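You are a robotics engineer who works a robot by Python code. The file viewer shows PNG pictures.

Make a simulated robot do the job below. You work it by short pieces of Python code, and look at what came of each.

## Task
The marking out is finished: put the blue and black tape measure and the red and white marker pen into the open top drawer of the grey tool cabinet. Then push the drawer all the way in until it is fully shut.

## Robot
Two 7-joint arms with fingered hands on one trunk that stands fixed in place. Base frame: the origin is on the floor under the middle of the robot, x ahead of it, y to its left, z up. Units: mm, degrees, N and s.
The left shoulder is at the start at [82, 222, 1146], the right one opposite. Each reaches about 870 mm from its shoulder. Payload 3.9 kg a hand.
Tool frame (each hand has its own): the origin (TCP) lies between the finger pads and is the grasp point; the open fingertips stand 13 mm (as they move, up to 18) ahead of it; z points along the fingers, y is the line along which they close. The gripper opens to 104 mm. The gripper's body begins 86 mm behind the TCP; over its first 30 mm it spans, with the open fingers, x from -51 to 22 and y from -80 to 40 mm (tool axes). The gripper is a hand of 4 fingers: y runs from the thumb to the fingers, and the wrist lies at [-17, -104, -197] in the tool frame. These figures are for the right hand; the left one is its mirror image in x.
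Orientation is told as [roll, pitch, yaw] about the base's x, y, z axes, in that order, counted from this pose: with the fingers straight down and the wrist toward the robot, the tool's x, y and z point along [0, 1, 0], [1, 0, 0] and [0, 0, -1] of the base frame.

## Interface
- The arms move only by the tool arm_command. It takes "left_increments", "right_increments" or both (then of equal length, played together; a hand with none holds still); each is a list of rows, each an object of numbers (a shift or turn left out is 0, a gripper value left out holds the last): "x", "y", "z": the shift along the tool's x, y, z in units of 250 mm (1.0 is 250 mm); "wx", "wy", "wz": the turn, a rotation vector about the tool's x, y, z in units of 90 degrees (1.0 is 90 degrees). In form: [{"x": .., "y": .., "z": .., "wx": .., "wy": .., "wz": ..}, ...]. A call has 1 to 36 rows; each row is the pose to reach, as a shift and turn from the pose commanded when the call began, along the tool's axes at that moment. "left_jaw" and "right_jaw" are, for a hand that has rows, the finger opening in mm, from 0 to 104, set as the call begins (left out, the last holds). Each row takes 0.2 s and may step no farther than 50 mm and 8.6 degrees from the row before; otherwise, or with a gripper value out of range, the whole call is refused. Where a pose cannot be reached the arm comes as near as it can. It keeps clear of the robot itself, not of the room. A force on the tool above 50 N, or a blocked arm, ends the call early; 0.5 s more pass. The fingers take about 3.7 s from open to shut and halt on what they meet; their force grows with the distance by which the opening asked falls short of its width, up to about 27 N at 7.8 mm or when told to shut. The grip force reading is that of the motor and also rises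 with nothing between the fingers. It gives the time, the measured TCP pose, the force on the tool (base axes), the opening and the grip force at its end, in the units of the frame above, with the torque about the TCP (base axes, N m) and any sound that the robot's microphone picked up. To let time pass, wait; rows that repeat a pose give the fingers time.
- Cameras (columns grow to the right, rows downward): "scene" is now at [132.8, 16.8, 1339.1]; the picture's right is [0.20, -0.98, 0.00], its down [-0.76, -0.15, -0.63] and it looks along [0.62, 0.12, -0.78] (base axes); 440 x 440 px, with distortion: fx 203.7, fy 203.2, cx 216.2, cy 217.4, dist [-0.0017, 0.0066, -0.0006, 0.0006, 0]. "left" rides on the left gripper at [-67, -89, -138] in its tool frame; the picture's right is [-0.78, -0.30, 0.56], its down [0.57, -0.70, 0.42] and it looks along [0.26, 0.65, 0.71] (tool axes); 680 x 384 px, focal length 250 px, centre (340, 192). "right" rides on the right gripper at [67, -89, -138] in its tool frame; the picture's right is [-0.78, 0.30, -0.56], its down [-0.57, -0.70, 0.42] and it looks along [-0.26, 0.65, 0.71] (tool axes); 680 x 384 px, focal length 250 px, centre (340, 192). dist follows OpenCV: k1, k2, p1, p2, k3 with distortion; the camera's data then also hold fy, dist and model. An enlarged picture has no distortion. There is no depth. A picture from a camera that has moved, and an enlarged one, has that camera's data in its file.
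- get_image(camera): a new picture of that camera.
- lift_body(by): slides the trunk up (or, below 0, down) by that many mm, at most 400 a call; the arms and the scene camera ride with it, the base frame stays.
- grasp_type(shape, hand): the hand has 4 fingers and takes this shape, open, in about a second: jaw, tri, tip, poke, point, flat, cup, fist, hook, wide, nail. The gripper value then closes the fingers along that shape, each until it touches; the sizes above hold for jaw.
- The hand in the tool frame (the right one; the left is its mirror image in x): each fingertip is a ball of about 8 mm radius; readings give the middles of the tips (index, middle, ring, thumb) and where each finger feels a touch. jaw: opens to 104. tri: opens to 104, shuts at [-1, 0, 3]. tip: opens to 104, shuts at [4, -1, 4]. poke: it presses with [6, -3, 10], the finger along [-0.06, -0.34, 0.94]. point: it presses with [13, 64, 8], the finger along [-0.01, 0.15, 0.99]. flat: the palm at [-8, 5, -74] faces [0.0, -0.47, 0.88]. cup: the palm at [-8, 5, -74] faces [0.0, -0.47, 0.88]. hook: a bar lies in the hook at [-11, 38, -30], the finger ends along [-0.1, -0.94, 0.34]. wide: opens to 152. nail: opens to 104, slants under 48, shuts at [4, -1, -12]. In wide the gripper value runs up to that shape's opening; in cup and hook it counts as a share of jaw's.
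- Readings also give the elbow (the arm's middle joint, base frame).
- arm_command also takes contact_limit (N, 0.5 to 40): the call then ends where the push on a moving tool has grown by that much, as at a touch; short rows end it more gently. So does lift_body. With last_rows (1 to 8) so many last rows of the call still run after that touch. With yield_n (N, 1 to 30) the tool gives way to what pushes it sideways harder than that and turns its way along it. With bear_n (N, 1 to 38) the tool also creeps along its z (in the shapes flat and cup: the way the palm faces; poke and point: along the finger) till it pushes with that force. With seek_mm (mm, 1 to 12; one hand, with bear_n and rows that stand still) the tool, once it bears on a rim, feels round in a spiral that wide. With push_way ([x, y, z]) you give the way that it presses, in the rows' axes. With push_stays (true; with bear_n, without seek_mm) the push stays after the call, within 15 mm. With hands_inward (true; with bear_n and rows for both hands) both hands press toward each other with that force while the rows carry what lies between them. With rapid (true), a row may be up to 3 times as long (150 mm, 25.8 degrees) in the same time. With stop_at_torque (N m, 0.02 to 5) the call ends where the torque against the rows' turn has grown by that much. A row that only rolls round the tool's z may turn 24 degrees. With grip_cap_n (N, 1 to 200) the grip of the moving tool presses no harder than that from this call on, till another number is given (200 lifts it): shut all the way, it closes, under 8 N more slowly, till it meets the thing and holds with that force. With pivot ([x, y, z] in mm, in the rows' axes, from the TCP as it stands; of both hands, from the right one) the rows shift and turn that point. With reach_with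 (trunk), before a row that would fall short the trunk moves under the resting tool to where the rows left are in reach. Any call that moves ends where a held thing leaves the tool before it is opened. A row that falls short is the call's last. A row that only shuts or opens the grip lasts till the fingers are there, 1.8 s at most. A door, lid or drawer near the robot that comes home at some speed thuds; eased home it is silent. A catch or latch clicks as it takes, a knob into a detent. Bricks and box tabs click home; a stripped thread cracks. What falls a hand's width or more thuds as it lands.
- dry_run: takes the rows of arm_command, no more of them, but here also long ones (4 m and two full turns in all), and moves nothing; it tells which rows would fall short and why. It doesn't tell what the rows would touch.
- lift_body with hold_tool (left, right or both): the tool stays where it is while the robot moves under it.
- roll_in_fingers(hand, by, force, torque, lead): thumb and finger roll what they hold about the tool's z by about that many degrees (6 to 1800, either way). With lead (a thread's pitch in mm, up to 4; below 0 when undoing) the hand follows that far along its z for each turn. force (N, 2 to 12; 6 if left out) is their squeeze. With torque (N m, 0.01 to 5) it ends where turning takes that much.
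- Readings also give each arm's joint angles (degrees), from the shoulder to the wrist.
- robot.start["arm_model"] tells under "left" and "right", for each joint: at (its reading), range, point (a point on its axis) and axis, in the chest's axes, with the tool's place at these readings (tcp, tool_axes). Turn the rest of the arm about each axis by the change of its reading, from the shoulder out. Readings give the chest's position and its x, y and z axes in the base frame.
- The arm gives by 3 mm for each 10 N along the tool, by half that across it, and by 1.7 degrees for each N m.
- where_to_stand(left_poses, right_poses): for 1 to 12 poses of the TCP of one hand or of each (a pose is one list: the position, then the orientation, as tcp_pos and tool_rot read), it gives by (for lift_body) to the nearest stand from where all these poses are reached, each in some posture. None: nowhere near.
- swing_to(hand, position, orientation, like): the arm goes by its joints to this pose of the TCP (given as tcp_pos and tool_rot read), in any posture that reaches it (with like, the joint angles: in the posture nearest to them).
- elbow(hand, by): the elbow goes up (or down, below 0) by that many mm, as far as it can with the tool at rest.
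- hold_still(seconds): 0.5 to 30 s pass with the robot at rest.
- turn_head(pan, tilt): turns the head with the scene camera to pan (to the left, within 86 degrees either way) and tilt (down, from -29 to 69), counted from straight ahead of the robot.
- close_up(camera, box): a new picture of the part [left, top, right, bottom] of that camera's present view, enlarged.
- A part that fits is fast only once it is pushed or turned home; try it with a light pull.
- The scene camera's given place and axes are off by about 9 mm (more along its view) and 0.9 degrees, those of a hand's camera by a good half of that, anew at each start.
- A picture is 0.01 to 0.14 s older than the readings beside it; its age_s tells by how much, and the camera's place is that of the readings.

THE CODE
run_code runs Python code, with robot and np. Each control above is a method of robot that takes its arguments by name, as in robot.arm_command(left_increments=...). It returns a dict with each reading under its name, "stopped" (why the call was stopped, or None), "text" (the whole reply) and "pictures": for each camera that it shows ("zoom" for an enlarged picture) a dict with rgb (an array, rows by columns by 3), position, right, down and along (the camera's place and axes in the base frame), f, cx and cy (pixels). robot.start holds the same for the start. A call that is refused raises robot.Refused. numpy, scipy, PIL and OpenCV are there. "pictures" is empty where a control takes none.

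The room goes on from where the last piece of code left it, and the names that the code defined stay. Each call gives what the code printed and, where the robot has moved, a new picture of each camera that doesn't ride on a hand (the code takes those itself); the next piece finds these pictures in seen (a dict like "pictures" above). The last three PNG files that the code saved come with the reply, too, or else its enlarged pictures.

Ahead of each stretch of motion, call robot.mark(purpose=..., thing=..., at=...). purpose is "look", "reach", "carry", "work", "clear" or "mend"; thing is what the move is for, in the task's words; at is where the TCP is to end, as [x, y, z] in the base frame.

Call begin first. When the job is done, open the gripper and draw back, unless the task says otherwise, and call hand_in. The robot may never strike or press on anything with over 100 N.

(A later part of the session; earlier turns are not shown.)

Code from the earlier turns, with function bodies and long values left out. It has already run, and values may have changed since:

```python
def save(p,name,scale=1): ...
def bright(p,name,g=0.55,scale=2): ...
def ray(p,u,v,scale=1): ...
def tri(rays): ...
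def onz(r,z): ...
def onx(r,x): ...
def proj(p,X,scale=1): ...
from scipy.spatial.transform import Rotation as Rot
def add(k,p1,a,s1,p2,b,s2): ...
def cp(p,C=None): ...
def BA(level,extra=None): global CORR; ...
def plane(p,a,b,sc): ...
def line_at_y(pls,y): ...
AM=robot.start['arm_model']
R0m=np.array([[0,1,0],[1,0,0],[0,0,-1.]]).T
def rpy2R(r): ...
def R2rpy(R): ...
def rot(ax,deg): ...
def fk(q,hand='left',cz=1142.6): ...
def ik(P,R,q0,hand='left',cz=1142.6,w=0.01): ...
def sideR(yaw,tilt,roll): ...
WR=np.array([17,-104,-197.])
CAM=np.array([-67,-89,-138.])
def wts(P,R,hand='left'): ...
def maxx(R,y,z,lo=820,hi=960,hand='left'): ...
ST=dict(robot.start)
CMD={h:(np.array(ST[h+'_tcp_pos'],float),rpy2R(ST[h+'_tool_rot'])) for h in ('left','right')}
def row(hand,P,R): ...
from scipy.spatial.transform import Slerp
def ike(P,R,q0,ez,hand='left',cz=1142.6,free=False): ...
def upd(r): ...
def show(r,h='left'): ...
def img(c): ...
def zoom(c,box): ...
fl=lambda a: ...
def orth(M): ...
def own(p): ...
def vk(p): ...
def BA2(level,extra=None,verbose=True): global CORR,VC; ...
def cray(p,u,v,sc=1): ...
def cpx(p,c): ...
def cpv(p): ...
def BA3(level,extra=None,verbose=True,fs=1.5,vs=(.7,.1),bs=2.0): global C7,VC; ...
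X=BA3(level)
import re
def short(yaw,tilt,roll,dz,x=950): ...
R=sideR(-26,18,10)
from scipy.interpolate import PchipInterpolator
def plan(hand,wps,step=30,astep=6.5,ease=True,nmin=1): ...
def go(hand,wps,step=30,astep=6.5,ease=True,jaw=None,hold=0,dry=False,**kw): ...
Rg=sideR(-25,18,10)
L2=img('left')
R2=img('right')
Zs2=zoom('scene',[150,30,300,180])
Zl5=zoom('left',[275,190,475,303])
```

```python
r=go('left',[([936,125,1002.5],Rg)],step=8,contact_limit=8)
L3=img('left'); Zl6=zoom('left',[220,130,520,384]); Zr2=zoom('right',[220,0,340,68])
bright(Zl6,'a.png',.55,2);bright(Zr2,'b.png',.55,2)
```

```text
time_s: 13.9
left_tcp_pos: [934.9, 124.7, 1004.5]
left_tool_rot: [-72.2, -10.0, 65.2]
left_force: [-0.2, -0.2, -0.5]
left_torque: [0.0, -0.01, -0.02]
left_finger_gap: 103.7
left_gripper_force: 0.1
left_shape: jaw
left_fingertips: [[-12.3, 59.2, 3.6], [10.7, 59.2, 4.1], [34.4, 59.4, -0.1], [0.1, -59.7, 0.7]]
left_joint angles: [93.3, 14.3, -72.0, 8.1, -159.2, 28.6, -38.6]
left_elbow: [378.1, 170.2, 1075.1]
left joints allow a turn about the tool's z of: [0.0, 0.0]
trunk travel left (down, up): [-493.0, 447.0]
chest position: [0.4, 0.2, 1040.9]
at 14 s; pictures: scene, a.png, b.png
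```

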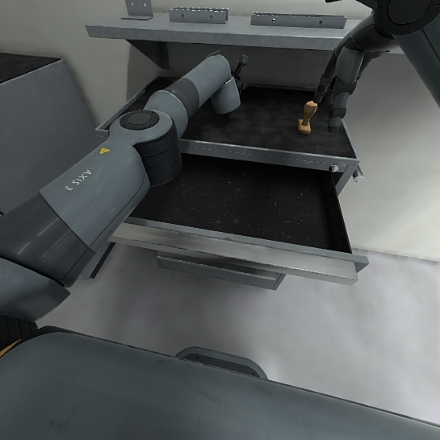

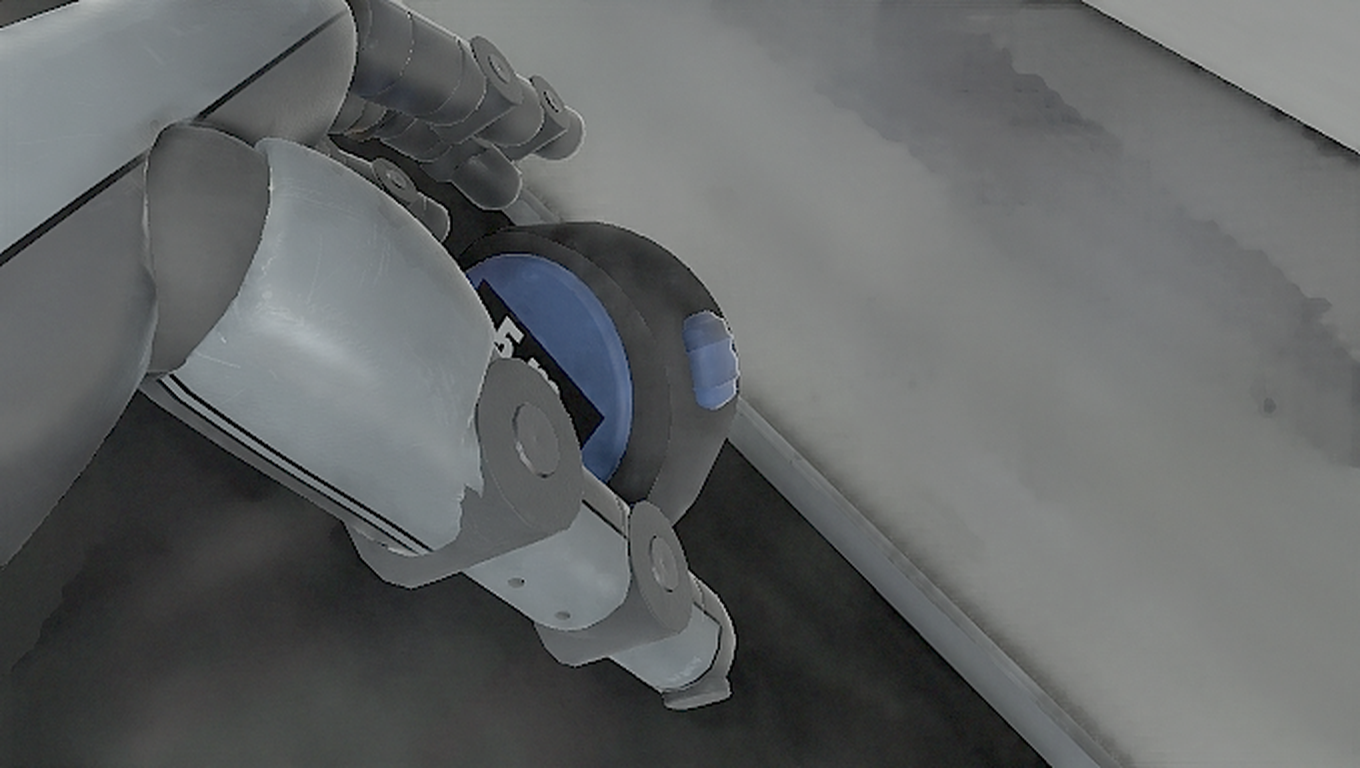

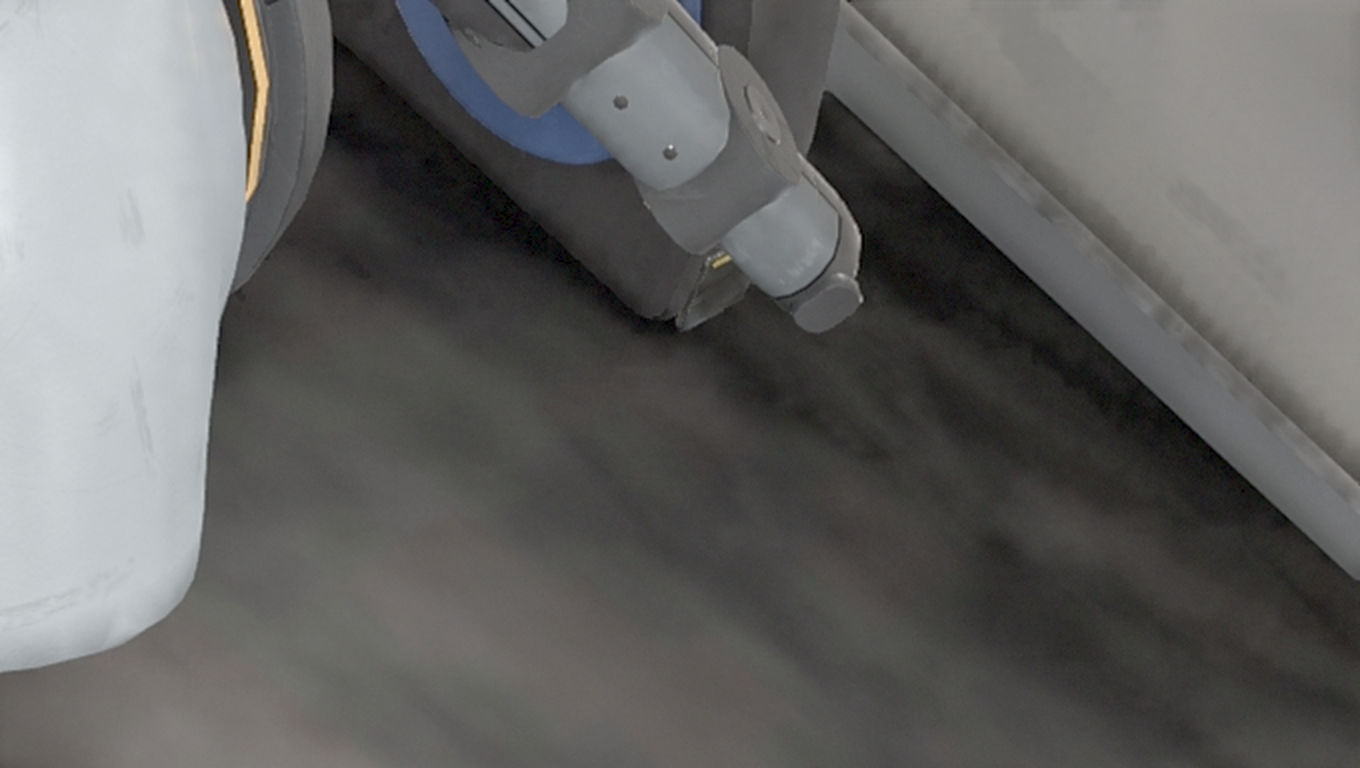

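```python
r=upd(robot.arm_command(left_increments=[{}],left_jaw=0,grip_cap_n=16)); show(r)
Zl6=zoom('left',[220,130,520,384]); Zr2=zoom('right',[220,0,340,68])
bright(Zl6,'a.png',.55,2);bright(Zr2,'b.png',.55,2)
PL,RL=CMD['left']; print([(PL+RL@t).round() for t in ST['left_fingertips']])
```

```text
time_s: 16.1
left_tcp_pos: [935.7, 124.5, 1005.2]
left_tool_rot: [-72.3, -10.1, 65.2]
left_force: [0.7, -1.2, 0.8]
left_mean force: [0.09, -0.06, 0.1]
left_torque: [0.03, 0.0, 0.01]
left_finger_gap: 68.4
left_gripper_force: 16.1
left_shape: jaw
left_fingertips: [[-9.3, 34.4, 4.0], [11.1, 37.6, 4.8], [32.2, 33.2, 1.0], [0.2, -45.1, 2.6]]
left_touch: [[-7.7, 31.2, 6.0], [10.8, 32.8, 6.5], [31.2, 28.0, 1.2], [1.3, -39.4, 3.0]]
left_joint angles: [93.4, 14.2, -71.7, 7.9, -159.7, 28.6, -38.5]
left_elbow: [378.4, 165.4, 1075.8]
left joints allow a turn about the tool's z of: [0.0, 0.0]
trunk travel left (down, up): [-493.0, 447.0]
chest position: [0.2, 0.3, 1040.9]
[array([ 955.,  151., 1019.]), array([ 953.,  160., 1000.]), array([944., 163., 981.]), array([919.,  83., 996.])]
at 16 s; pictures: scene, a.png, b.png
```

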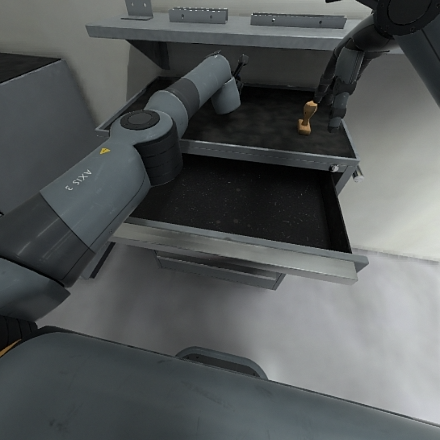

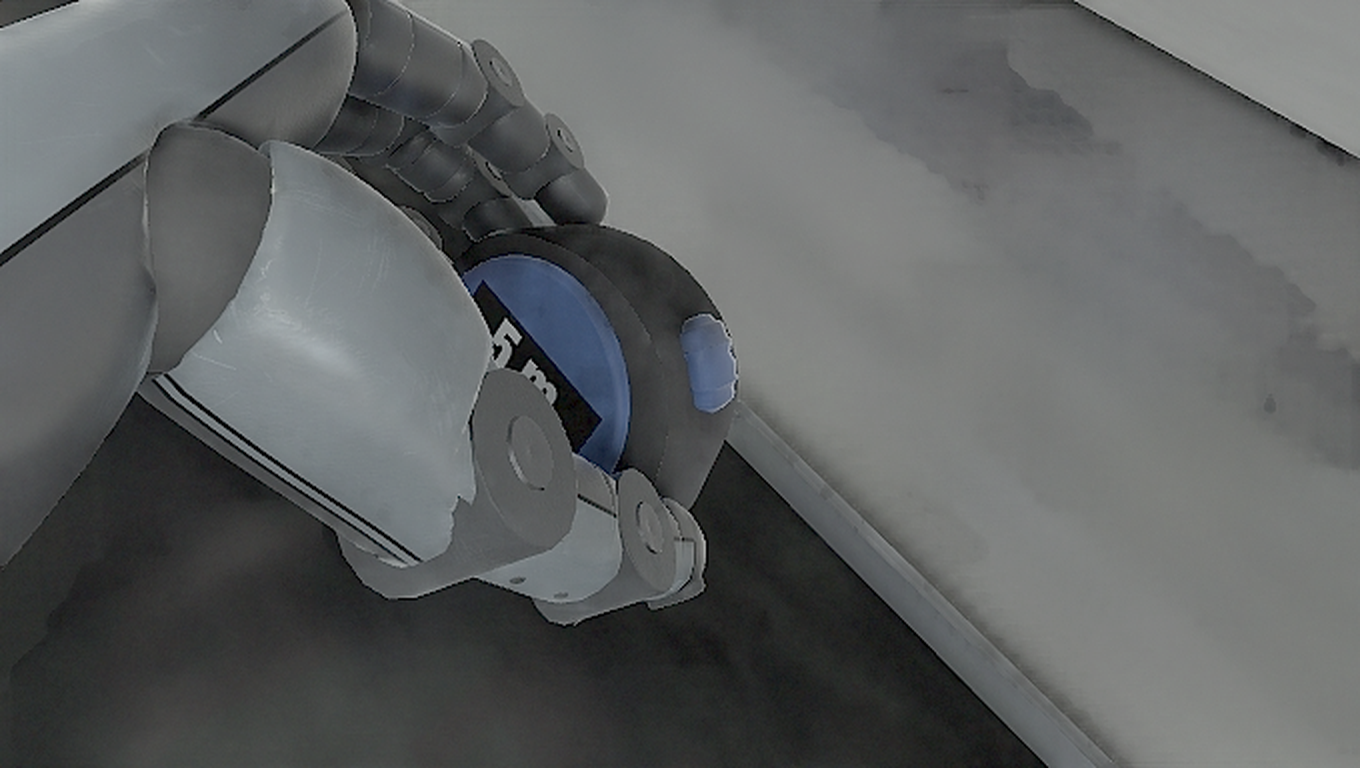

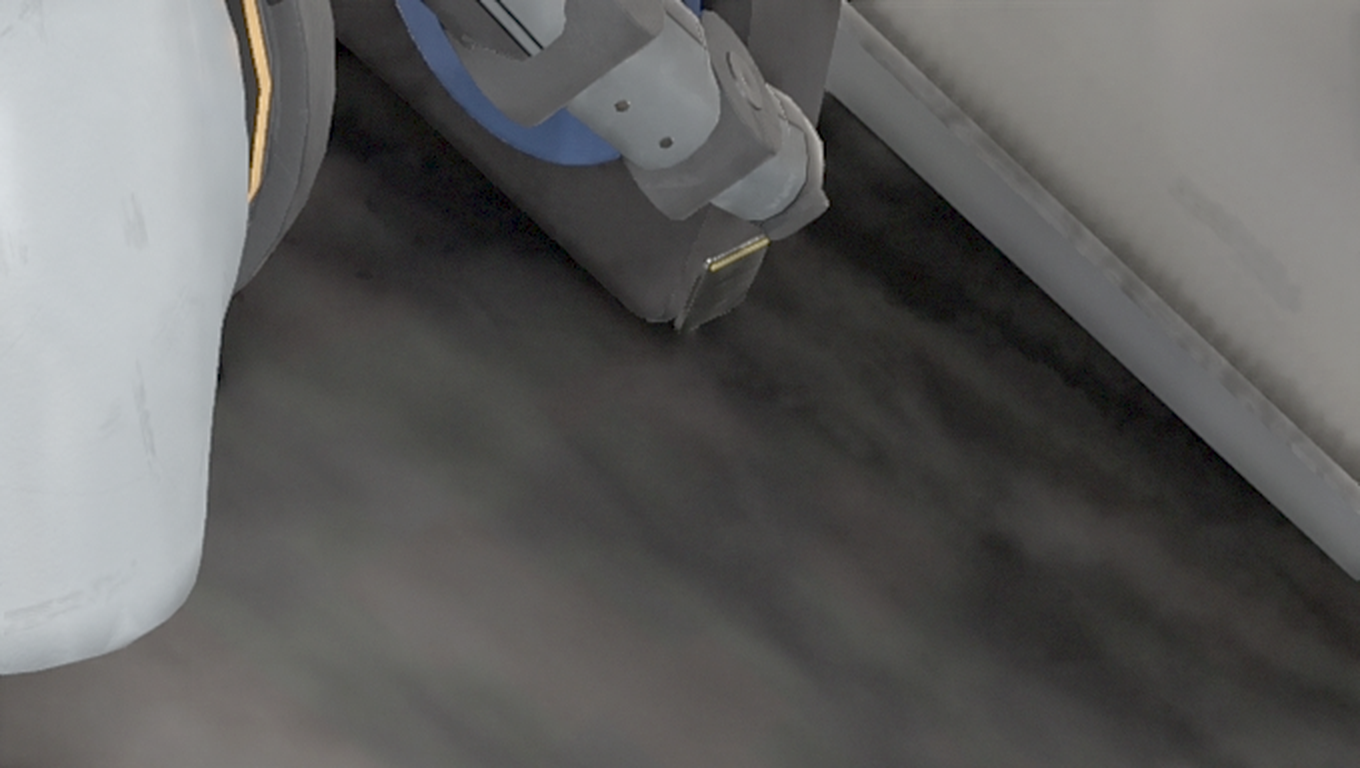

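```python
def axes(q,hand='left'):
    m=AM[hand]; R=np.eye(3); out=[]
    for i in range(7):
        out.append(R@np.array(m['axis'][i])); R=R@rot(m['axis'][i],q[i]-m['at'][i])
    return np.array(out)
q=np.array(ST['left_joint angles']); cz=1041
pts=fk(q,cz=cz)[2]; ax=axes(q); S3=img('scene')
print(ax[3].round(2),[(t,proj(cpv(S3),pts[3]+ax[3]*t).round()) for t in (-120,-90,-60,-30,0,30,60,90,120)])
PL,RL=CMD['left']
Rt=rot([0,0,1],-3); Ct=np.array([937.5,123.5,996])
TP=np.array([[a,b,c] for a in(-19,19) for b,c in [(35,-34),(-37,-34)]+[(34*np.cos(t),34*np.sin(t)) for t in np.linspace(0,np.pi,7)]])
TPt=(RL.T@((Rt@TP.T).T+Ct-PL).T).T; Ctt=RL.T@(Ct-PL); nt=RL.T@Rt[:,0]; print(Ctt,nt)
def align(a,b):
    c=np.cross(a,b); return rot(c,np.degrees(np.arctan2(np.linalg.norm(c),a@b)))
Rflat=align(R0m@nt,np.array([0,0,-1.]))@R0m; print(R2rpy(Rflat),Rflat@WR,Rflat@CAM,[(Rflat@t).round() for t in ST['left_fingertips']],(Rflat@TPt.T)[2].min())
def sim(path,q,cz,hand='left',every=1):
    for i,(P,R) in enumerate(path):
        q,e=ik(P,R,q,hand,cz,w=0.03); pts=fk(q,hand,cz)[2]
        if i%every==0 or i==len(path)-1: print(P.round(),R2rpy(R).round(),q.round(),round(e,1),'el',pts[3].round(),'wr',pts[5].round())
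    return q
np.set_printoptions(suppress=True,linewidth=200)
q1=sim(plan('left',[([925,124.5,1010],RL),([890,125,1012],RL),([800,125,1035],sideR(-35,18,10))],step=15),q,cz)
```

```text
[ 0.04 -0.02 -1.  ] [(-120, array([116.,  50.])), (-90, array([127.,  82.])), (-60, array([135., 108.])), (-30, array([142., 130.])), (0, array([148., 149.])), (30, array([154., 165.])), (60, array([158., 179.])), (90, array([162., 191.])), (120, array([165., 201.]))]
[ 7.97882532 -1.76377026  4.70185718] [-0.22024777  0.36561282  0.90433301]
[13.6877487  21.44530125  2.60388134] [-23.95524942 -31.21953011 219.9215473 ] [-35.13128567 -99.4508987  142.58089464] [array([ 30.,  -7., -18.]), array([ 34.,  13., -16.]), array([32., 33., -6.]), array([-43.,  -1.,  14.])] -20.849869118801184
[ 931.  124. 1008.] [-72. -10.  65.] [  92.   20.  -75.   20. -160.   34.  -35.] 0.0 el [ 380.  198. 1076.] wr [ 710.  105. 1032.]
[ 922.  125. 1010.] [-72. -10.  65.] [  92.   26.  -77.   31. -160.   39.  -31.] 0.0 el [ 380.  226. 1081.] wr [ 701.  105. 1035.]
[ 908.  125. 1011.] [-72. -10.  65.] [  92.   31.  -78.   41. -161.   44.  -28.] 0.0 el [ 378.  252. 1086.] wr [ 687.  105. 1036.]
[ 894.  125. 1012.] [-72. -10.  65.] [  91.   35.  -79.   49. -161.   48.  -26.] 0.0 el [ 375.  271. 1091.] wr [ 673.  105. 1036.]
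[ 881.  125. 1013.] [-72. -10.  64.] [  91.   39.  -80.   56. -161.   49.  -25.] 0.0 el [ 370.  290. 1095.] wr [ 660.  109. 1038.]
[ 867.  125. 1015.] [-72. -10.  63.] [  91.   43.  -80.   62. -161.   50.  -24.] 0.0 el [ 364.  307. 1100.] wr [ 646.  115. 1040.]
[ 854.  125. 1018.] [-72. -10.  61.] [  91.   46.  -80.   68. -161.   51.  -24.] 0.0 el [ 358.  322. 1104.] wr [ 632.  121. 1043.]
[ 841.  125. 1021.] [-72. -10.  60.] [  91.   49.  -80.   72. -160.   51.  -24.] 0.0 el [ 351.  337. 1109.] wr [ 619.  127. 1046.]
[ 827.  125. 1025.] [-72. -10.  58.] [  91.   52.  -80.   77. -160.   51.  -24.] 0.0 el [ 344.  350. 1113.] wr [ 606.  132. 1051.]
[ 814.  125. 1029.] [-72. -10.  57.] [  91.   55.  -80.   81. -159.   51.  -24.] 0.0 el [ 336.  362. 1117.] wr [ 593.  138. 1055.]
[ 805.  125. 1033.] [-72. -10.  56.] [  91.   57.  -80.   84. -158.   51.  -24.] 0.0 el [ 330.  370. 1121.] wr [ 584.  143. 1059.]
[ 800.  125. 1035.] [-72. -10.  55.] [  92.   58.  -80.   85. -158.   51.  -24.] 0.0 el [ 328.  374. 1122.] wr [ 579.  145. 1061.]
at 16 s; pictures: none, as the robot has not moved
```

```python
for yaw in (-45,-25,0):
  for Pp in ([465,60,990],[465,60,880]):
    Rp=rot([0,0,1],yaw)@Rflat
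    for dz in (0,100):
        qq,e=ike(np.array(Pp,float),Rp,np.array([80,60,-60,120,-60,-90,0.]),1130+dz*.8,cz=cz+dz); pts=fk(qq,cz=cz+dz)[2]; print(yaw,Pp,dz,qq.round(),round(e,1),pts[3].round(),pts[5].round())
Rp=rot([0,0,1],-25)@Rflat
q2,e=ike(np.array([470,70,1000.]),Rp,np.array([80,60,-60,120,-60,-90,0.]),1150,cz=cz)
for t in np.linspace(0,1,11):
    qq=q1+(q2-q1)*t; p,R,pts=fk(qq,cz=cz); print(qq.round(),p.round(),R2rpy(R).round(),'wr',pts[5].round(),'cam',(p+R@CAM).round())
print(CMD['right'][0],ST['right_elbow'])
```

```text
-45 [465, 60, 990] 0 [ 90.  60. -59. 125.  91. -94.  35.] 0.0 [ 320.  382. 1130.] [ 425.   55. 1210.]
-45 [465, 60, 990] 100 [ 87.  61. -73. 130.  80. -82.  40.] 0.0 [ 318.  391. 1210.] [ 425.   55. 1210.]
-45 [465, 60, 880] 0 [ 92.  62. -80. 130.  80. -77.  41.] 0.0 [ 315.  389. 1130.] [ 425.   55. 1100.]
-45 [465, 60, 880] 100 [ 91.  58. -97. 129.  66. -66.  48.] 0.0 [ 329.  376. 1210.] [ 425.   55. 1100.]
-25 [465, 60, 990] 0 [  91.   57.  -59.  123.   90. -101.   55.] 0.0 [ 328.  370. 1130.] [ 429.   42. 1210.]
-25 [465, 60, 990] 100 [ 88.  59. -73. 128.  80. -89.  59.] 0.0 [ 327.  379. 1210.] [ 429.   42. 1210.]
-25 [465, 60, 880] 0 [ 93.  60. -80. 128.  81. -84.  60.] 0.0 [ 323.  377. 1130.] [ 429.   42. 1100.]
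-25 [465, 60, 880] 100 [ 91.  55. -96. 127.  68. -73.  67.] 0.0 [ 337.  364. 1210.] [ 429.   42. 1100.]
0 [465, 60, 990] 0 [  38.  -23.  -14.  105.  -39. -115.    1.] 135.3 [238.  84. 842.] [ 438.   41. 1119.]
0 [465, 60, 990] 100 [  24.  -23.  -21.  109.  -38. -115.    5.] 76.8 [189.  91. 909.] [ 425.   38. 1154.]
0 [465, 60, 880] 0 [  23.  -23.  -21.  108.  -38. -115.    6.] 70.5 [186.  92. 807.] [ 426.   38. 1048.]
0 [465, 60, 880] 100 [  17.  -23.  -22.  104.  -36. -115.    9.] 6.1 [165.  94. 897.] [ 439.   30. 1095.]
[  92.   58.  -80.   85. -158.   51.  -24.] [ 800.  125. 1035.] [-72. -10.  55.] wr [ 579.  145. 1061.] cam [ 649.  101. 1124.]
[  92.   58.  -78.   89. -133.   36.  -16.] [ 739.   14. 1031.] [-81.  21.  38.] wr [ 544.  112. 1081.] cam [ 620.   82. 1144.]
[  92.   59.  -77.   93. -108.   21.   -9.] [ 668.  -69. 1082.] [-108.   48.   10.] wr [ 511.   87. 1110.] cam [ 599.   72. 1163.]
[ 93.  59. -75.  96. -83.   6.  -1.] [ 616. -107. 1166.] [-167.   56.  -46.] wr [ 483.   71. 1144.] cam [ 582.   67. 1174.]
[ 93.  59. -73. 100. -58.  -9.   7.] [ 599.  -99. 1247.] [149.  36. -83.] wr [ 462.   64. 1179.] cam [ 566.   60. 1176.]
[ 94.  59. -71. 104. -32. -24.  14.] [ 615.  -62. 1292.] [125.   9. -92.] wr [ 450.   63. 1210.] cam [ 546.   49. 1173.]
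[ 94.  60. -70. 107.  -7. -39.  22.] [ 646.  -20. 1284.] [102. -16. -87.] wr [ 446.   65. 1233.] cam [ 522.   35. 1169.]
[ 94.  60. -68. 111.  18. -53.  30.] [ 662.   13. 1225.] [ 71. -29. -68.] wr [ 446.   67. 1245.] cam [ 495.   21. 1166.]
[ 95.  60. -66. 115.  43. -68.  37.] [ 640.   33. 1138.] [ 39. -23. -44.] wr [ 447.   66. 1246.] cam [ 466.    8. 1162.]
[ 95.  60. -65. 118.  68. -83.  45.] [ 572.   48. 1054.] [ 20.  -4. -29.] wr [ 445.   60. 1237.] cam [ 434.   -1. 1154.]
[ 96.  61. -63. 122.  93. -98.  53.] [ 470.   70. 1000.] [ 14.  21. -22.] wr [ 434.   52. 1220.] cam [ 396.   -5. 1143.]
[ 541.2 -112.2 1085.9] [338.7, -370.0, 1042.0]
at 16 s; pictures: none, as the robot has not moved
```

```python
Rp=rot([0,0,1],35)@Rflat
sl=Slerp([0,1],Rot.from_matrix([RL,Rp])); M=lambda t: sl(t).as_matrix()
wps=[([925,124.5,1010],RL),([885,125,1012],RL),([780,127,1030],M(.12)),([660,130,1040],M(.52)),([530,130,1025],M(.92)),([470,130,975],Rp),([465,130,900],Rp)]
path=plan('left',wps,step=22,astep=5); print(len(path))
q2=sim(path,q,cz)
for P,R in path[::2]:
    T=P+(R@TPt.T).T; print('tape x',T[:,0].min().round(),T[:,0].max().round(),'zmin',T[:,2].min().round(),'cam',(P+R@CAM).round(),'knuckle',(P+R@[0,55,-50]).round())
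print(go('left',wps,step=22,astep=5,dry=True))
```

```text
32
[ 929.  124. 1009.] [-72. -10.  65.] [  92.   22.  -75.   23. -160.   36.  -34.] 0.0 el [ 381.  207. 1078.] wr [ 708.  105. 1034.]
[ 913.  125. 1011.] [-72. -10.  65.] [  91.   29.  -78.   38. -161.   42.  -29.] 0.0 el [ 379.  243. 1084.] wr [ 692.  105. 1036.]
[ 892.  125. 1012.] [-72. -10.  65.] [  91.   36.  -79.   50. -161.   48.  -26.] 0.0 el [ 374.  275. 1091.] wr [ 671.  105. 1036.]
[ 870.  125. 1014.] [-71. -10.  64.] [  91.   41.  -79.   60. -159.   52.  -27.] 0.0 el [ 367.  299. 1099.] wr [ 649.  107. 1044.]
[ 848.  126. 1017.] [-68. -10.  63.] [  92.   46.  -80.   68. -156.   55.  -29.] 0.0 el [ 358.  319. 1109.] wr [ 628.  110. 1055.]
[ 826.  126. 1022.] [-66. -10.  62.] [  93.   50.  -80.   74. -153.   58.  -31.] 0.0 el [ 349.  336. 1119.] wr [ 607.  113. 1067.]
[ 804.  126. 1026.] [-64.  -9.  61.] [  94.   53.  -80.   80. -150.   60.  -33.] 0.0 el [ 340.  350. 1127.] wr [ 588.  115. 1079.]
[ 785.  127. 1029.] [-62.  -9.  60.] [  95.   56.  -80.   84. -147.   62.  -35.] 0.0 el [ 331.  362. 1135.] wr [ 570.  117. 1090.]
[ 767.  127. 1031.] [-58.  -9.  58.] [  96.   59.  -80.   87. -141.   63.  -40.] 0.0 el [ 323.  371. 1142.] wr [ 556.  121. 1106.]
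[ 751.  128. 1033.] [-53.  -8.  56.] [  97.   61.  -79.   89. -135.   64.  -47.] 0.0 el [ 316.  378. 1149.] wr [ 546.  124. 1123.]
[ 735.  128. 1035.] [-49.  -7.  54.] [  98.   63.  -79.   90. -129.   65.  -53.] 0.0 el [ 310.  384. 1155.] wr [ 538.  127. 1140.]
[ 721.  129. 1037.] [-44.  -5.  52.] [  99.   64.  -78.   90. -124.   67.  -59.] 0.0 el [ 305.  387. 1160.] wr [ 532.  130. 1156.]
[ 706.  129. 1038.] [-40.  -4.  50.] [ 100.   65.  -78.   90. -119.   69.  -65.] 0.0 el [ 301.  389. 1164.] wr [ 527.  131. 1171.]
[ 692.  130. 1039.] [-35.  -3.  48.] [ 101.   66.  -77.   89. -114.   72.  -70.] 0.0 el [ 299.  390. 1167.] wr [ 523.  132. 1185.]
[ 677.  130. 1040.] [-31.  -1.  46.] [ 102.   66.  -77.   89. -110.   75.  -75.] 0.0 el [ 297.  391. 1170.] wr [ 520.  132. 1198.]
[ 662.  130. 1040.] [-27.   1.  45.] [ 102.   66.  -77.   88. -107.   78.  -79.] 0.0 el [ 296.  390. 1174.] wr [ 517.  131. 1210.]
[ 646.  130. 1040.] [-22.   3.  43.] [ 103.   66.  -77.   88. -103.   81.  -83.] 0.0 el [ 295.  389. 1176.] wr [ 514.  129. 1220.]
[ 630.  130. 1039.] [-18.   5.  42.] [ 104.   66.  -76.   88. -100.   85.  -87.] 0.0 el [ 295.  387. 1179.] wr [ 512.  127. 1229.]
[ 613.  130. 1038.] [-14.   7.  41.] [104.  65. -76.  87. -98.  88. -90.] 0.0 el [ 296.  385. 1181.] wr [ 510.  124. 1236.]
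[ 597.  130. 1036.] [-10.   9.  40.] [105.  65. -77.  87. -95.  92. -93.] 0.0 el [ 296.  383. 1183.] wr [ 508.  120. 1241.]
[ 580.  130. 1034.] [-6. 11. 39.] [105.  64. -77.  87. -93.  95. -96.] 0.0 el [ 298.  381. 1185.] wr [ 506.  116. 1244.]
[ 563.  130. 1031.] [-1. 13. 39.] [106.  64. -77.  86. -91.  99. -98.] 0.0 el [ 299.  378. 1186.] wr [ 505.  111. 1246.]
[ 546.  130. 1028.] [ 3. 16. 38.] [ 106.   63.  -77.   86.  -89.  102. -100.] 0.0 el [ 301.  375. 1186.] wr [ 504.  106. 1246.]
[ 530.  130. 1025.] [ 7. 18. 38.] [ 106.   62.  -78.   86.  -87.  105. -102.] 0.0 el [ 303.  372. 1187.] wr [ 503.  100. 1245.]
[ 510.  130. 1017.] [ 9. 19. 38.] [ 106.   64.  -78.   90.  -86.  106. -100.] 0.0 el [ 300.  377. 1185.] wr [ 491.   98. 1237.]
[ 490.  130. 1003.] [11. 20. 38.] [105.  65. -78.  94. -85. 106. -99.] 0.0 el [ 297.  383. 1181.] wr [ 477.   95. 1223.]
[474. 130. 986.] [13. 21. 38.] [103.  66. -79.  97. -84. 106. -97.] 0.0 el [ 297.  387. 1177.] wr [ 468.   92. 1205.]
[469. 130. 968.] [14. 21. 38.] [102.  65. -79.  99. -84. 105. -97.] 0.0 el [ 299.  388. 1171.] wr [ 467.   90. 1188.]
[467. 130. 949.] [14. 21. 38.] [101.  65. -80. 101. -85. 104. -95.] 0.0 el [ 300.  390. 1165.] wr [ 465.   90. 1168.]
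[466. 130. 927.] [14. 21. 38.] [ 99.  65. -81. 102. -87. 101. -94.] 0.0 el [ 302.  392. 1157.] wr [ 463.   90. 1146.]
[465. 130. 909.] [14. 21. 38.] [ 97.  65. -82. 103. -88. 100. -93.] 0.0 el [ 304.  393. 1151.] wr [ 463.   90. 1128.]
[465. 130. 900.] [14. 21. 38.] [ 97.  65. -82. 103. -89.  99. -93.] 0.0 el [ 305.  393. 1148.] wr [ 463.   90. 1120.]
tape x 910.0 952.0 zmin 966.0 cam [ 784.   75. 1097.] knuckle [ 907.  191. 1034.]
tape x 872.0 914.0 zmin 968.0 cam [ 746.   75. 1100.] knuckle [ 870.  192. 1036.]
tape x 825.0 871.0 zmin 972.0 cam [ 707.   77. 1113.] knuckle [ 829.  192. 1045.]
tape x 778.0 829.0 zmin 979.0 cam [ 669.   78. 1131.] knuckle [ 789.  193. 1057.]
tape x 735.0 794.0 zmin 982.0 cam [ 641.   79. 1147.] knuckle [ 758.  192. 1066.]
tape x 696.0 765.0 zmin 983.0 cam [ 626.   79. 1165.] knuckle [ 735.  191. 1074.]
tape x 661.0 738.0 zmin 986.0 cam [ 614.   77. 1180.] knuckle [ 715.  190. 1080.]
tape x 626.0 710.0 zmin 989.0 cam [ 604.   73. 1191.] knuckle [ 696.  187. 1084.]
tape x 591.0 679.0 zmin 992.0 cam [ 593.   67. 1197.] knuckle [ 674.  183. 1083.]
tape x 555.0 646.0 zmin 994.0 cam [ 581.   59. 1197.] knuckle [ 651.  179. 1080.]
tape x 520.0 611.0 zmin 996.0 cam [ 567.   51. 1192.] knuckle [ 626.  174. 1072.]
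tape x 487.0 576.0 zmin 997.0 cam [ 553.   41. 1182.] knuckle [ 600.  169. 1062.]
tape x 452.0 538.0 zmin 991.0 cam [ 529.   34. 1165.] knuckle [ 569.  165. 1046.]
tape x 416.0 500.0 zmin 964.0 cam [ 500.   30. 1129.] knuckle [ 535.  163. 1012.]
tape x 409.0 493.0 zmin 928.0 cam [ 495.   28. 1091.] knuckle [529. 163. 974.]
tape x 408.0 491.0 zmin 888.0 cam [ 493.   28. 1051.] knuckle [527. 163. 934.]
every row is in reach
left fingertips at the last pose, as now bent (base frame): [[494.0, 143.0, 881.0], [485.0, 162.0, 885.0], [472.0, 177.0, 894.0], [430.0, 106.0, 914.0]] (32 rows)
at 16 s; pictures: scene
```

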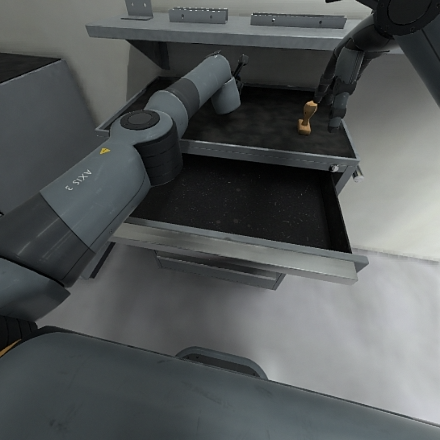

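```python
robot.mark(purpose='carry',thing='blue and black tape measure',at=[465,130,880])
wps=[([925,124.5,1010],RL),([885,125,1012],RL),([780,127,1033],M(.12)),([660,130,1048],M(.52)),([530,130,1030],M(.92)),([470,130,975],Rp),([465,130,900],Rp)]
r=go('left',wps,step=22,astep=5)
L4=img('left');R4=img('right');Zs4=zoom('scene',[130,120,280,270])
bright(L4,'a.png',.6,2);bright(R4,'b.png',.6,2);bright(Zs4,'c.png',.6,2.5)
```

```text
time_s: 22.9
left_tcp_pos: [464.1, 131.9, 899.8]
left_tool_rot: [13.7, 21.3, 37.2]
left_force: [0.3, -0.3, -2.5]
left_torque: [-0.01, -0.01, 0.0]
left_finger_gap: 61.6
left_gripper_force: 16.2
left_shape: jaw
left_fingertips: [[-9.4, 30.4, 3.9], [11.3, 37.8, 4.1], [32.1, 33.5, 0.2], [0.5, -44.1, 3.5]]
left_touch: [[-6.2, 26.3, 6.1], [11.3, 31.4, 5.9], [31.0, 29.7, 1.8], [3.6, -37.8, 1.9]]
left_joint angles: [112.0, 65.0, -101.5, 103.7, -80.4, 89.1, -93.9]
left_elbow: [290.5, 376.0, 1195.2]
left joints allow a turn about the tool's z of: [70.0, -100.0]
trunk travel left (down, up): [-493.0, 447.0]
chest position: [0.6, 0.5, 1041.3]
at 23 s; pictures: scene, a.png, b.png, c.png
```

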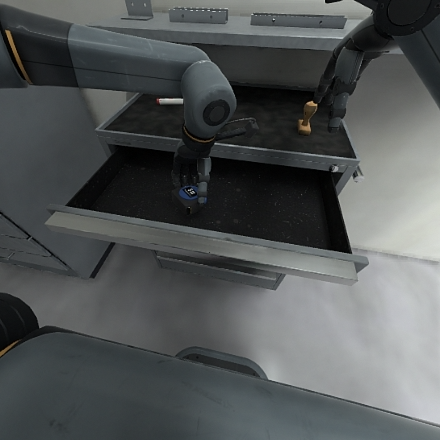

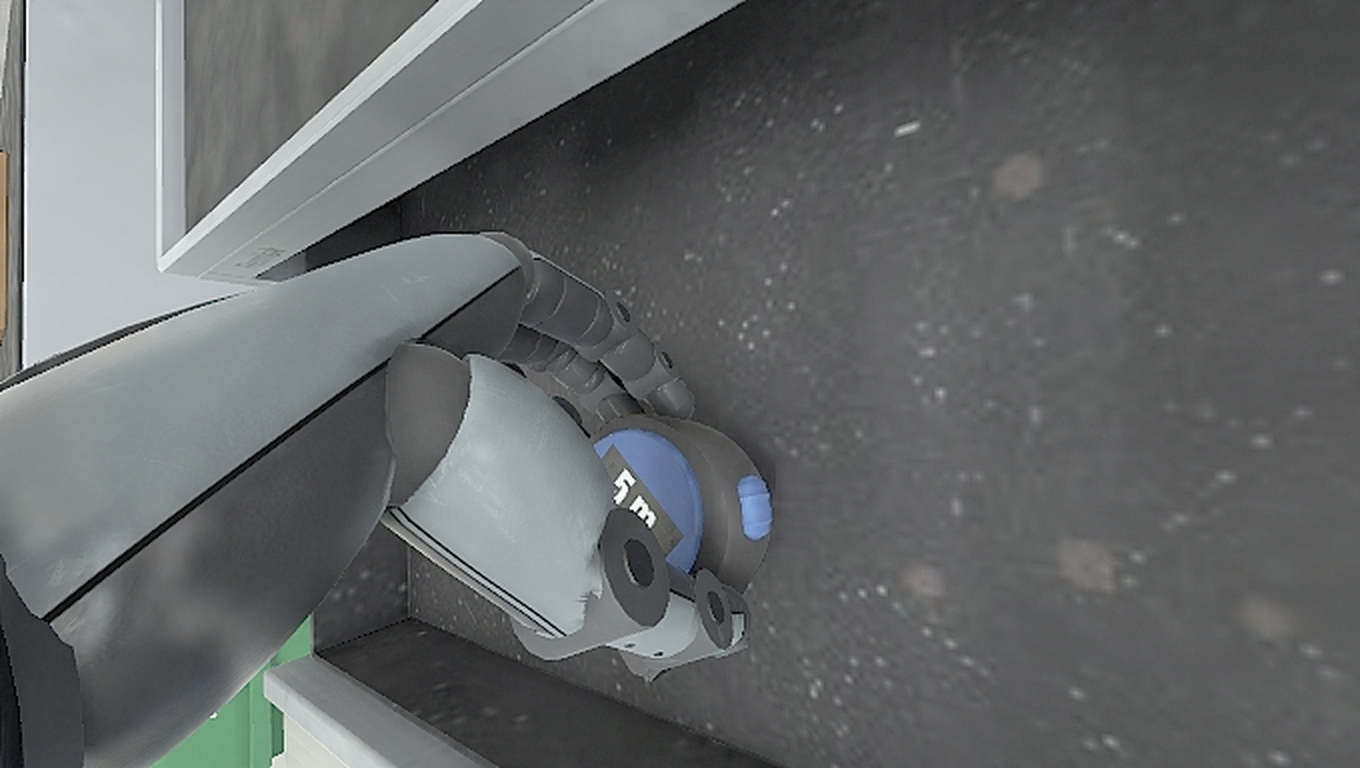

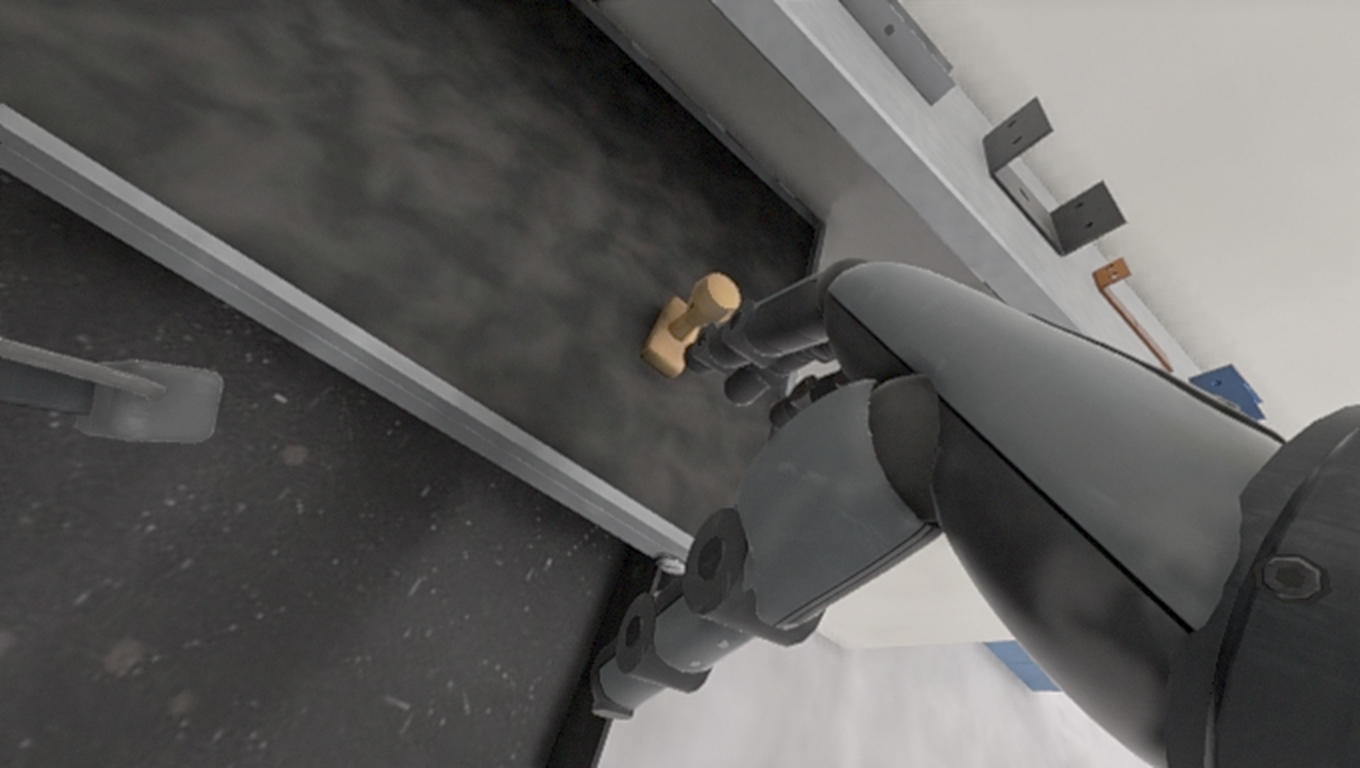

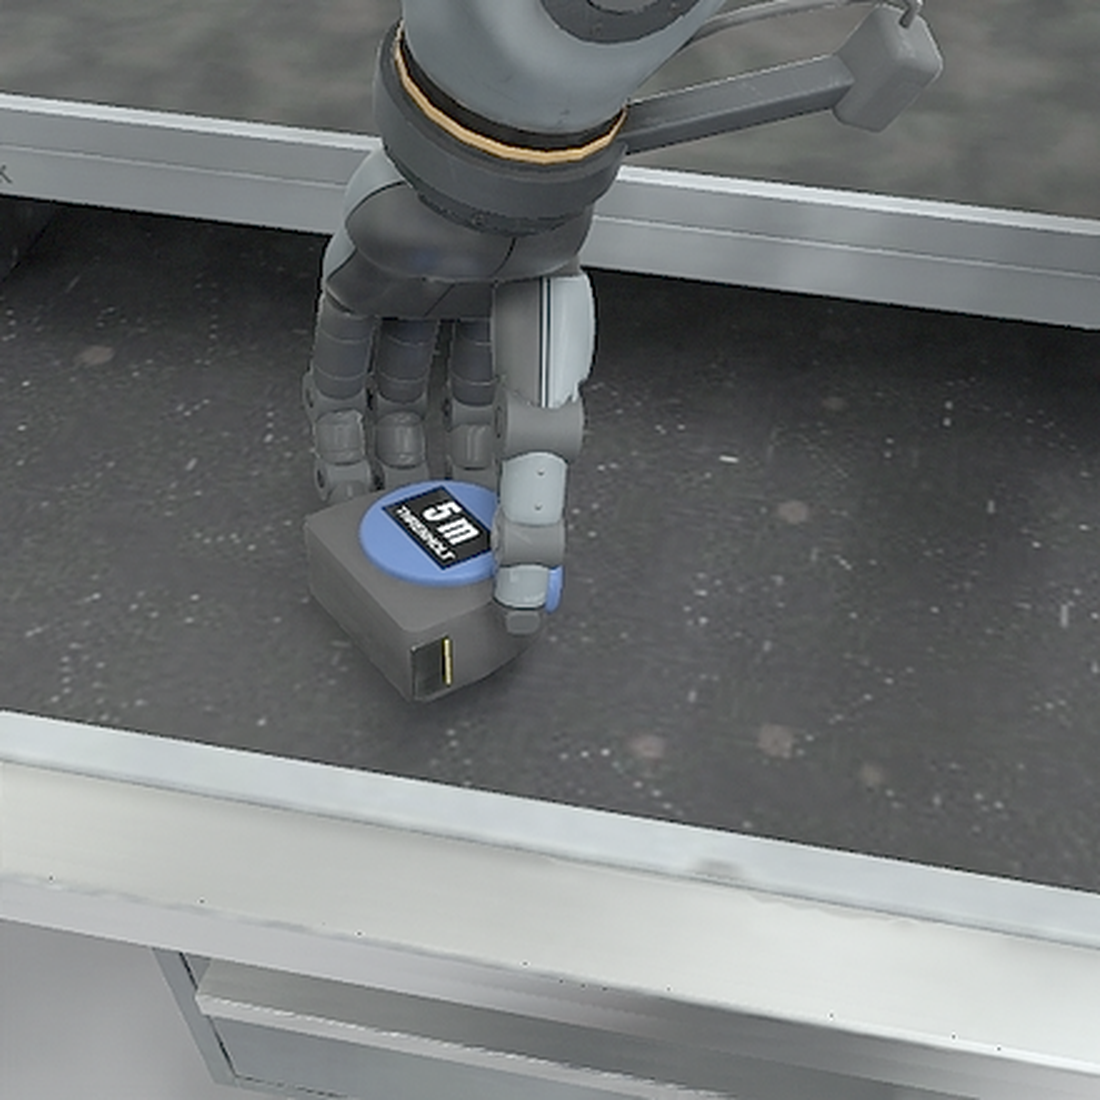

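```python
P,R=CMD['left']
r=go('left',[(P+[0,0,-27],R)],step=3.5,ease=False,contact_limit=2.5)
Zs4=zoom('scene',[150,160,230,240]); bright(Zs4,'c.png',.6,2)
PL,RL=CMD['left']; print([(PL+RL@t).round() for t in ST['left_fingertips']])
```

```text
time_s: 25.1
left_tcp_pos: [465.8, 130.9, 877.9]
left_tool_rot: [13.6, 21.3, 37.2]
left_force: [-0.6, -1.0, -2.5]
left_torque: [-0.05, -0.06, -0.03]
left_finger_gap: 61.7
left_gripper_force: 16.0
left_shape: jaw
left_fingertips: [[-9.4, 30.4, 3.9], [11.3, 37.8, 4.1], [32.1, 33.5, 0.2], [-0.1, -43.2, 3.2]]
left_touch: [[-7.1, 26.7, 6.5], [10.8, 32.2, 5.4], [31.1, 28.9, 3.2], [3.4, -38.4, 1.4]]
left_joint angles: [110.0, 64.2, -102.1, 104.1, -82.1, 87.1, -92.7]
left_elbow: [296.7, 379.3, 1190.7]
left joints allow a turn about the tool's z of: [70.0, -110.0]
trunk travel left (down, up): [-493.0, 447.0]
chest position: [0.3, 0.5, 1041.3]
stopped in row 8 (left hand): the force on the tool changed by as much as was asked; the commanded pose now lies on the row's line, as far along as the tool got
[array([492., 140., 861.]), array([486., 161., 863.]), array([474., 176., 873.]), array([432., 106., 891.])]
at 25 s; pictures: scene, c.png
```

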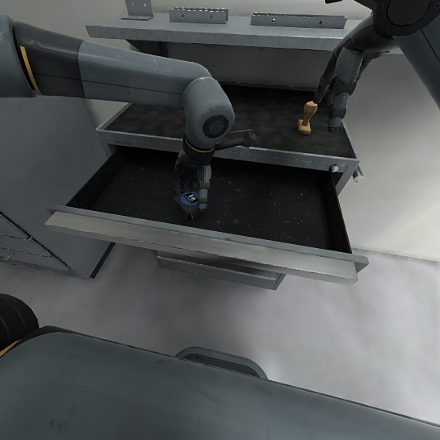

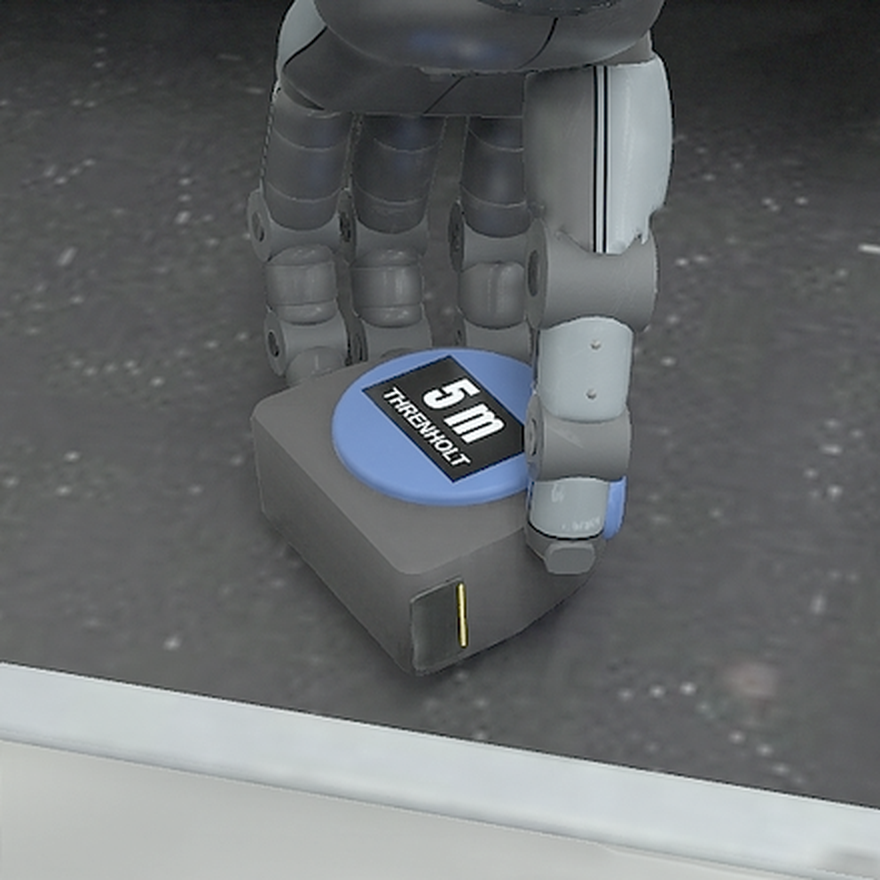

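```python
def topR(yaw,th,lean=0): return rot([0,0,1],yaw)@rot([1,0,0],lean)@rot([0,1,0],-th)@R0m
def run(hand,path,jaw=None,dry=False,**kw):
    a={hand+'_increments':[row(hand,*p) for p in path]}
    if dry: return robot.dry_run(**a)['text']+' (%d rows)'%len(path)
    if jaw is not None: a[hand+'_jaw']=jaw
    r=upd(robot.arm_command(**a,**kw)); show(r,hand); return r
def plan_from(hand,start,wps,**k):
    old=CMD[hand]; CMD[hand]=start
    try: return plan(hand,wps,**k)
    finally: CMD[hand]=old
P,R=CMD['left']
pre=[(P+[0,0,dz],R) for dz in (0.5,1.5,3,4.5,6)]
path=pre+plan_from('left',pre[-1],[(P+[0,0,55],R),([480,170,995],Slerp([0,1],Rot.from_matrix([R,topR(13.3,8)]))(.45).as_matrix()),([560,235,1025],topR(13.3,8))],step=24,astep=5.5)
t=run('left',path,dry=True); print(t)
if t.startswith('every'):
    robot.mark(purpose='clear',thing='blue and black tape measure',at=[560,235,1025])
    r=run('left',path,jaw=84)
    if not r['stopped']:
        robot.mark(purpose='reach',thing='red and white marker pen',at=[810,278,978])
        r=upd(robot.grasp_type(shape='tri',hand='left')); show(r)
L5=img('left');Zs4=zoom('scene',[150,160,230,240]); bright(Zs4,'c.png',.6,2);bright(L5,'a.png',.6,2)
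print([proj(cpv(L5),X[k],2).round() for k in ('mend','cap','clipL','clipR')])
```

```text
every row is in reach
left fingertips at the last pose, as now bent (base frame): [[592.0, 234.0, 1025.0], [593.0, 256.0, 1026.0], [584.0, 275.0, 1030.0], [518.0, 227.0, 1016.0]] (17 rows)
time_s: 29.8
left_tcp_pos: [559.2, 235.4, 1025.3]
left_tool_rot: [0.0, -7.7, 13.3]
left_force: [-0.7, -0.1, 0.0]
left_torque: [-0.02, 0.01, -0.02]
left_finger_gap: 85.7
left_gripper_force: 0.0
left_shape: jaw
left_fingertips: [[-10.4, 49.5, 5.2], [10.7, 50.1, 4.1], [34.4, 49.8, 0.0], [-0.3, -50.0, 3.0]]
left_joint angles: [116.1, 91.8, -94.1, 110.4, -99.3, 70.5, -121.6]
left_elbow: [183.0, 458.0, 1192.7]
left joints allow a turn about the tool's z of: [30.0, -310.0]
trunk travel left (down, up): [-493.0, 447.0]
chest position: [-0.6, -0.3, 1041.4]
time_s: 30.7
left_tcp_pos: [558.2, 236.8, 1025.0]
left_tool_rot: [0.0, -7.7, 13.4]
left_force: [0.2, 0.5, 0.1]
left_torque: [0.02, 0.01, 0.02]
left_finger_gap: 100.9
left_gripper_force: 0.1
left_shape: tri
left_fingertips: [[-12.0, 58.4, 3.2], [11.6, 60.1, 4.2], [30.3, -7.1, -48.7], [0.4, -60.2, 0.6]]
left_joint angles: [116.1, 91.9, -94.2, 110.5, -99.4, 70.5, -121.5]
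left_elbow: [183.0, 458.0, 1192.7]
trunk travel left (down, up): [-493.0, 447.0]
chest position: [-0.6, -0.2, 1041.3]
[array([602., 294.]), array([737., 179.]), array([693., 221.]), array([737., 184.])]
at 31 s; pictures: scene, c.png, a.png
```

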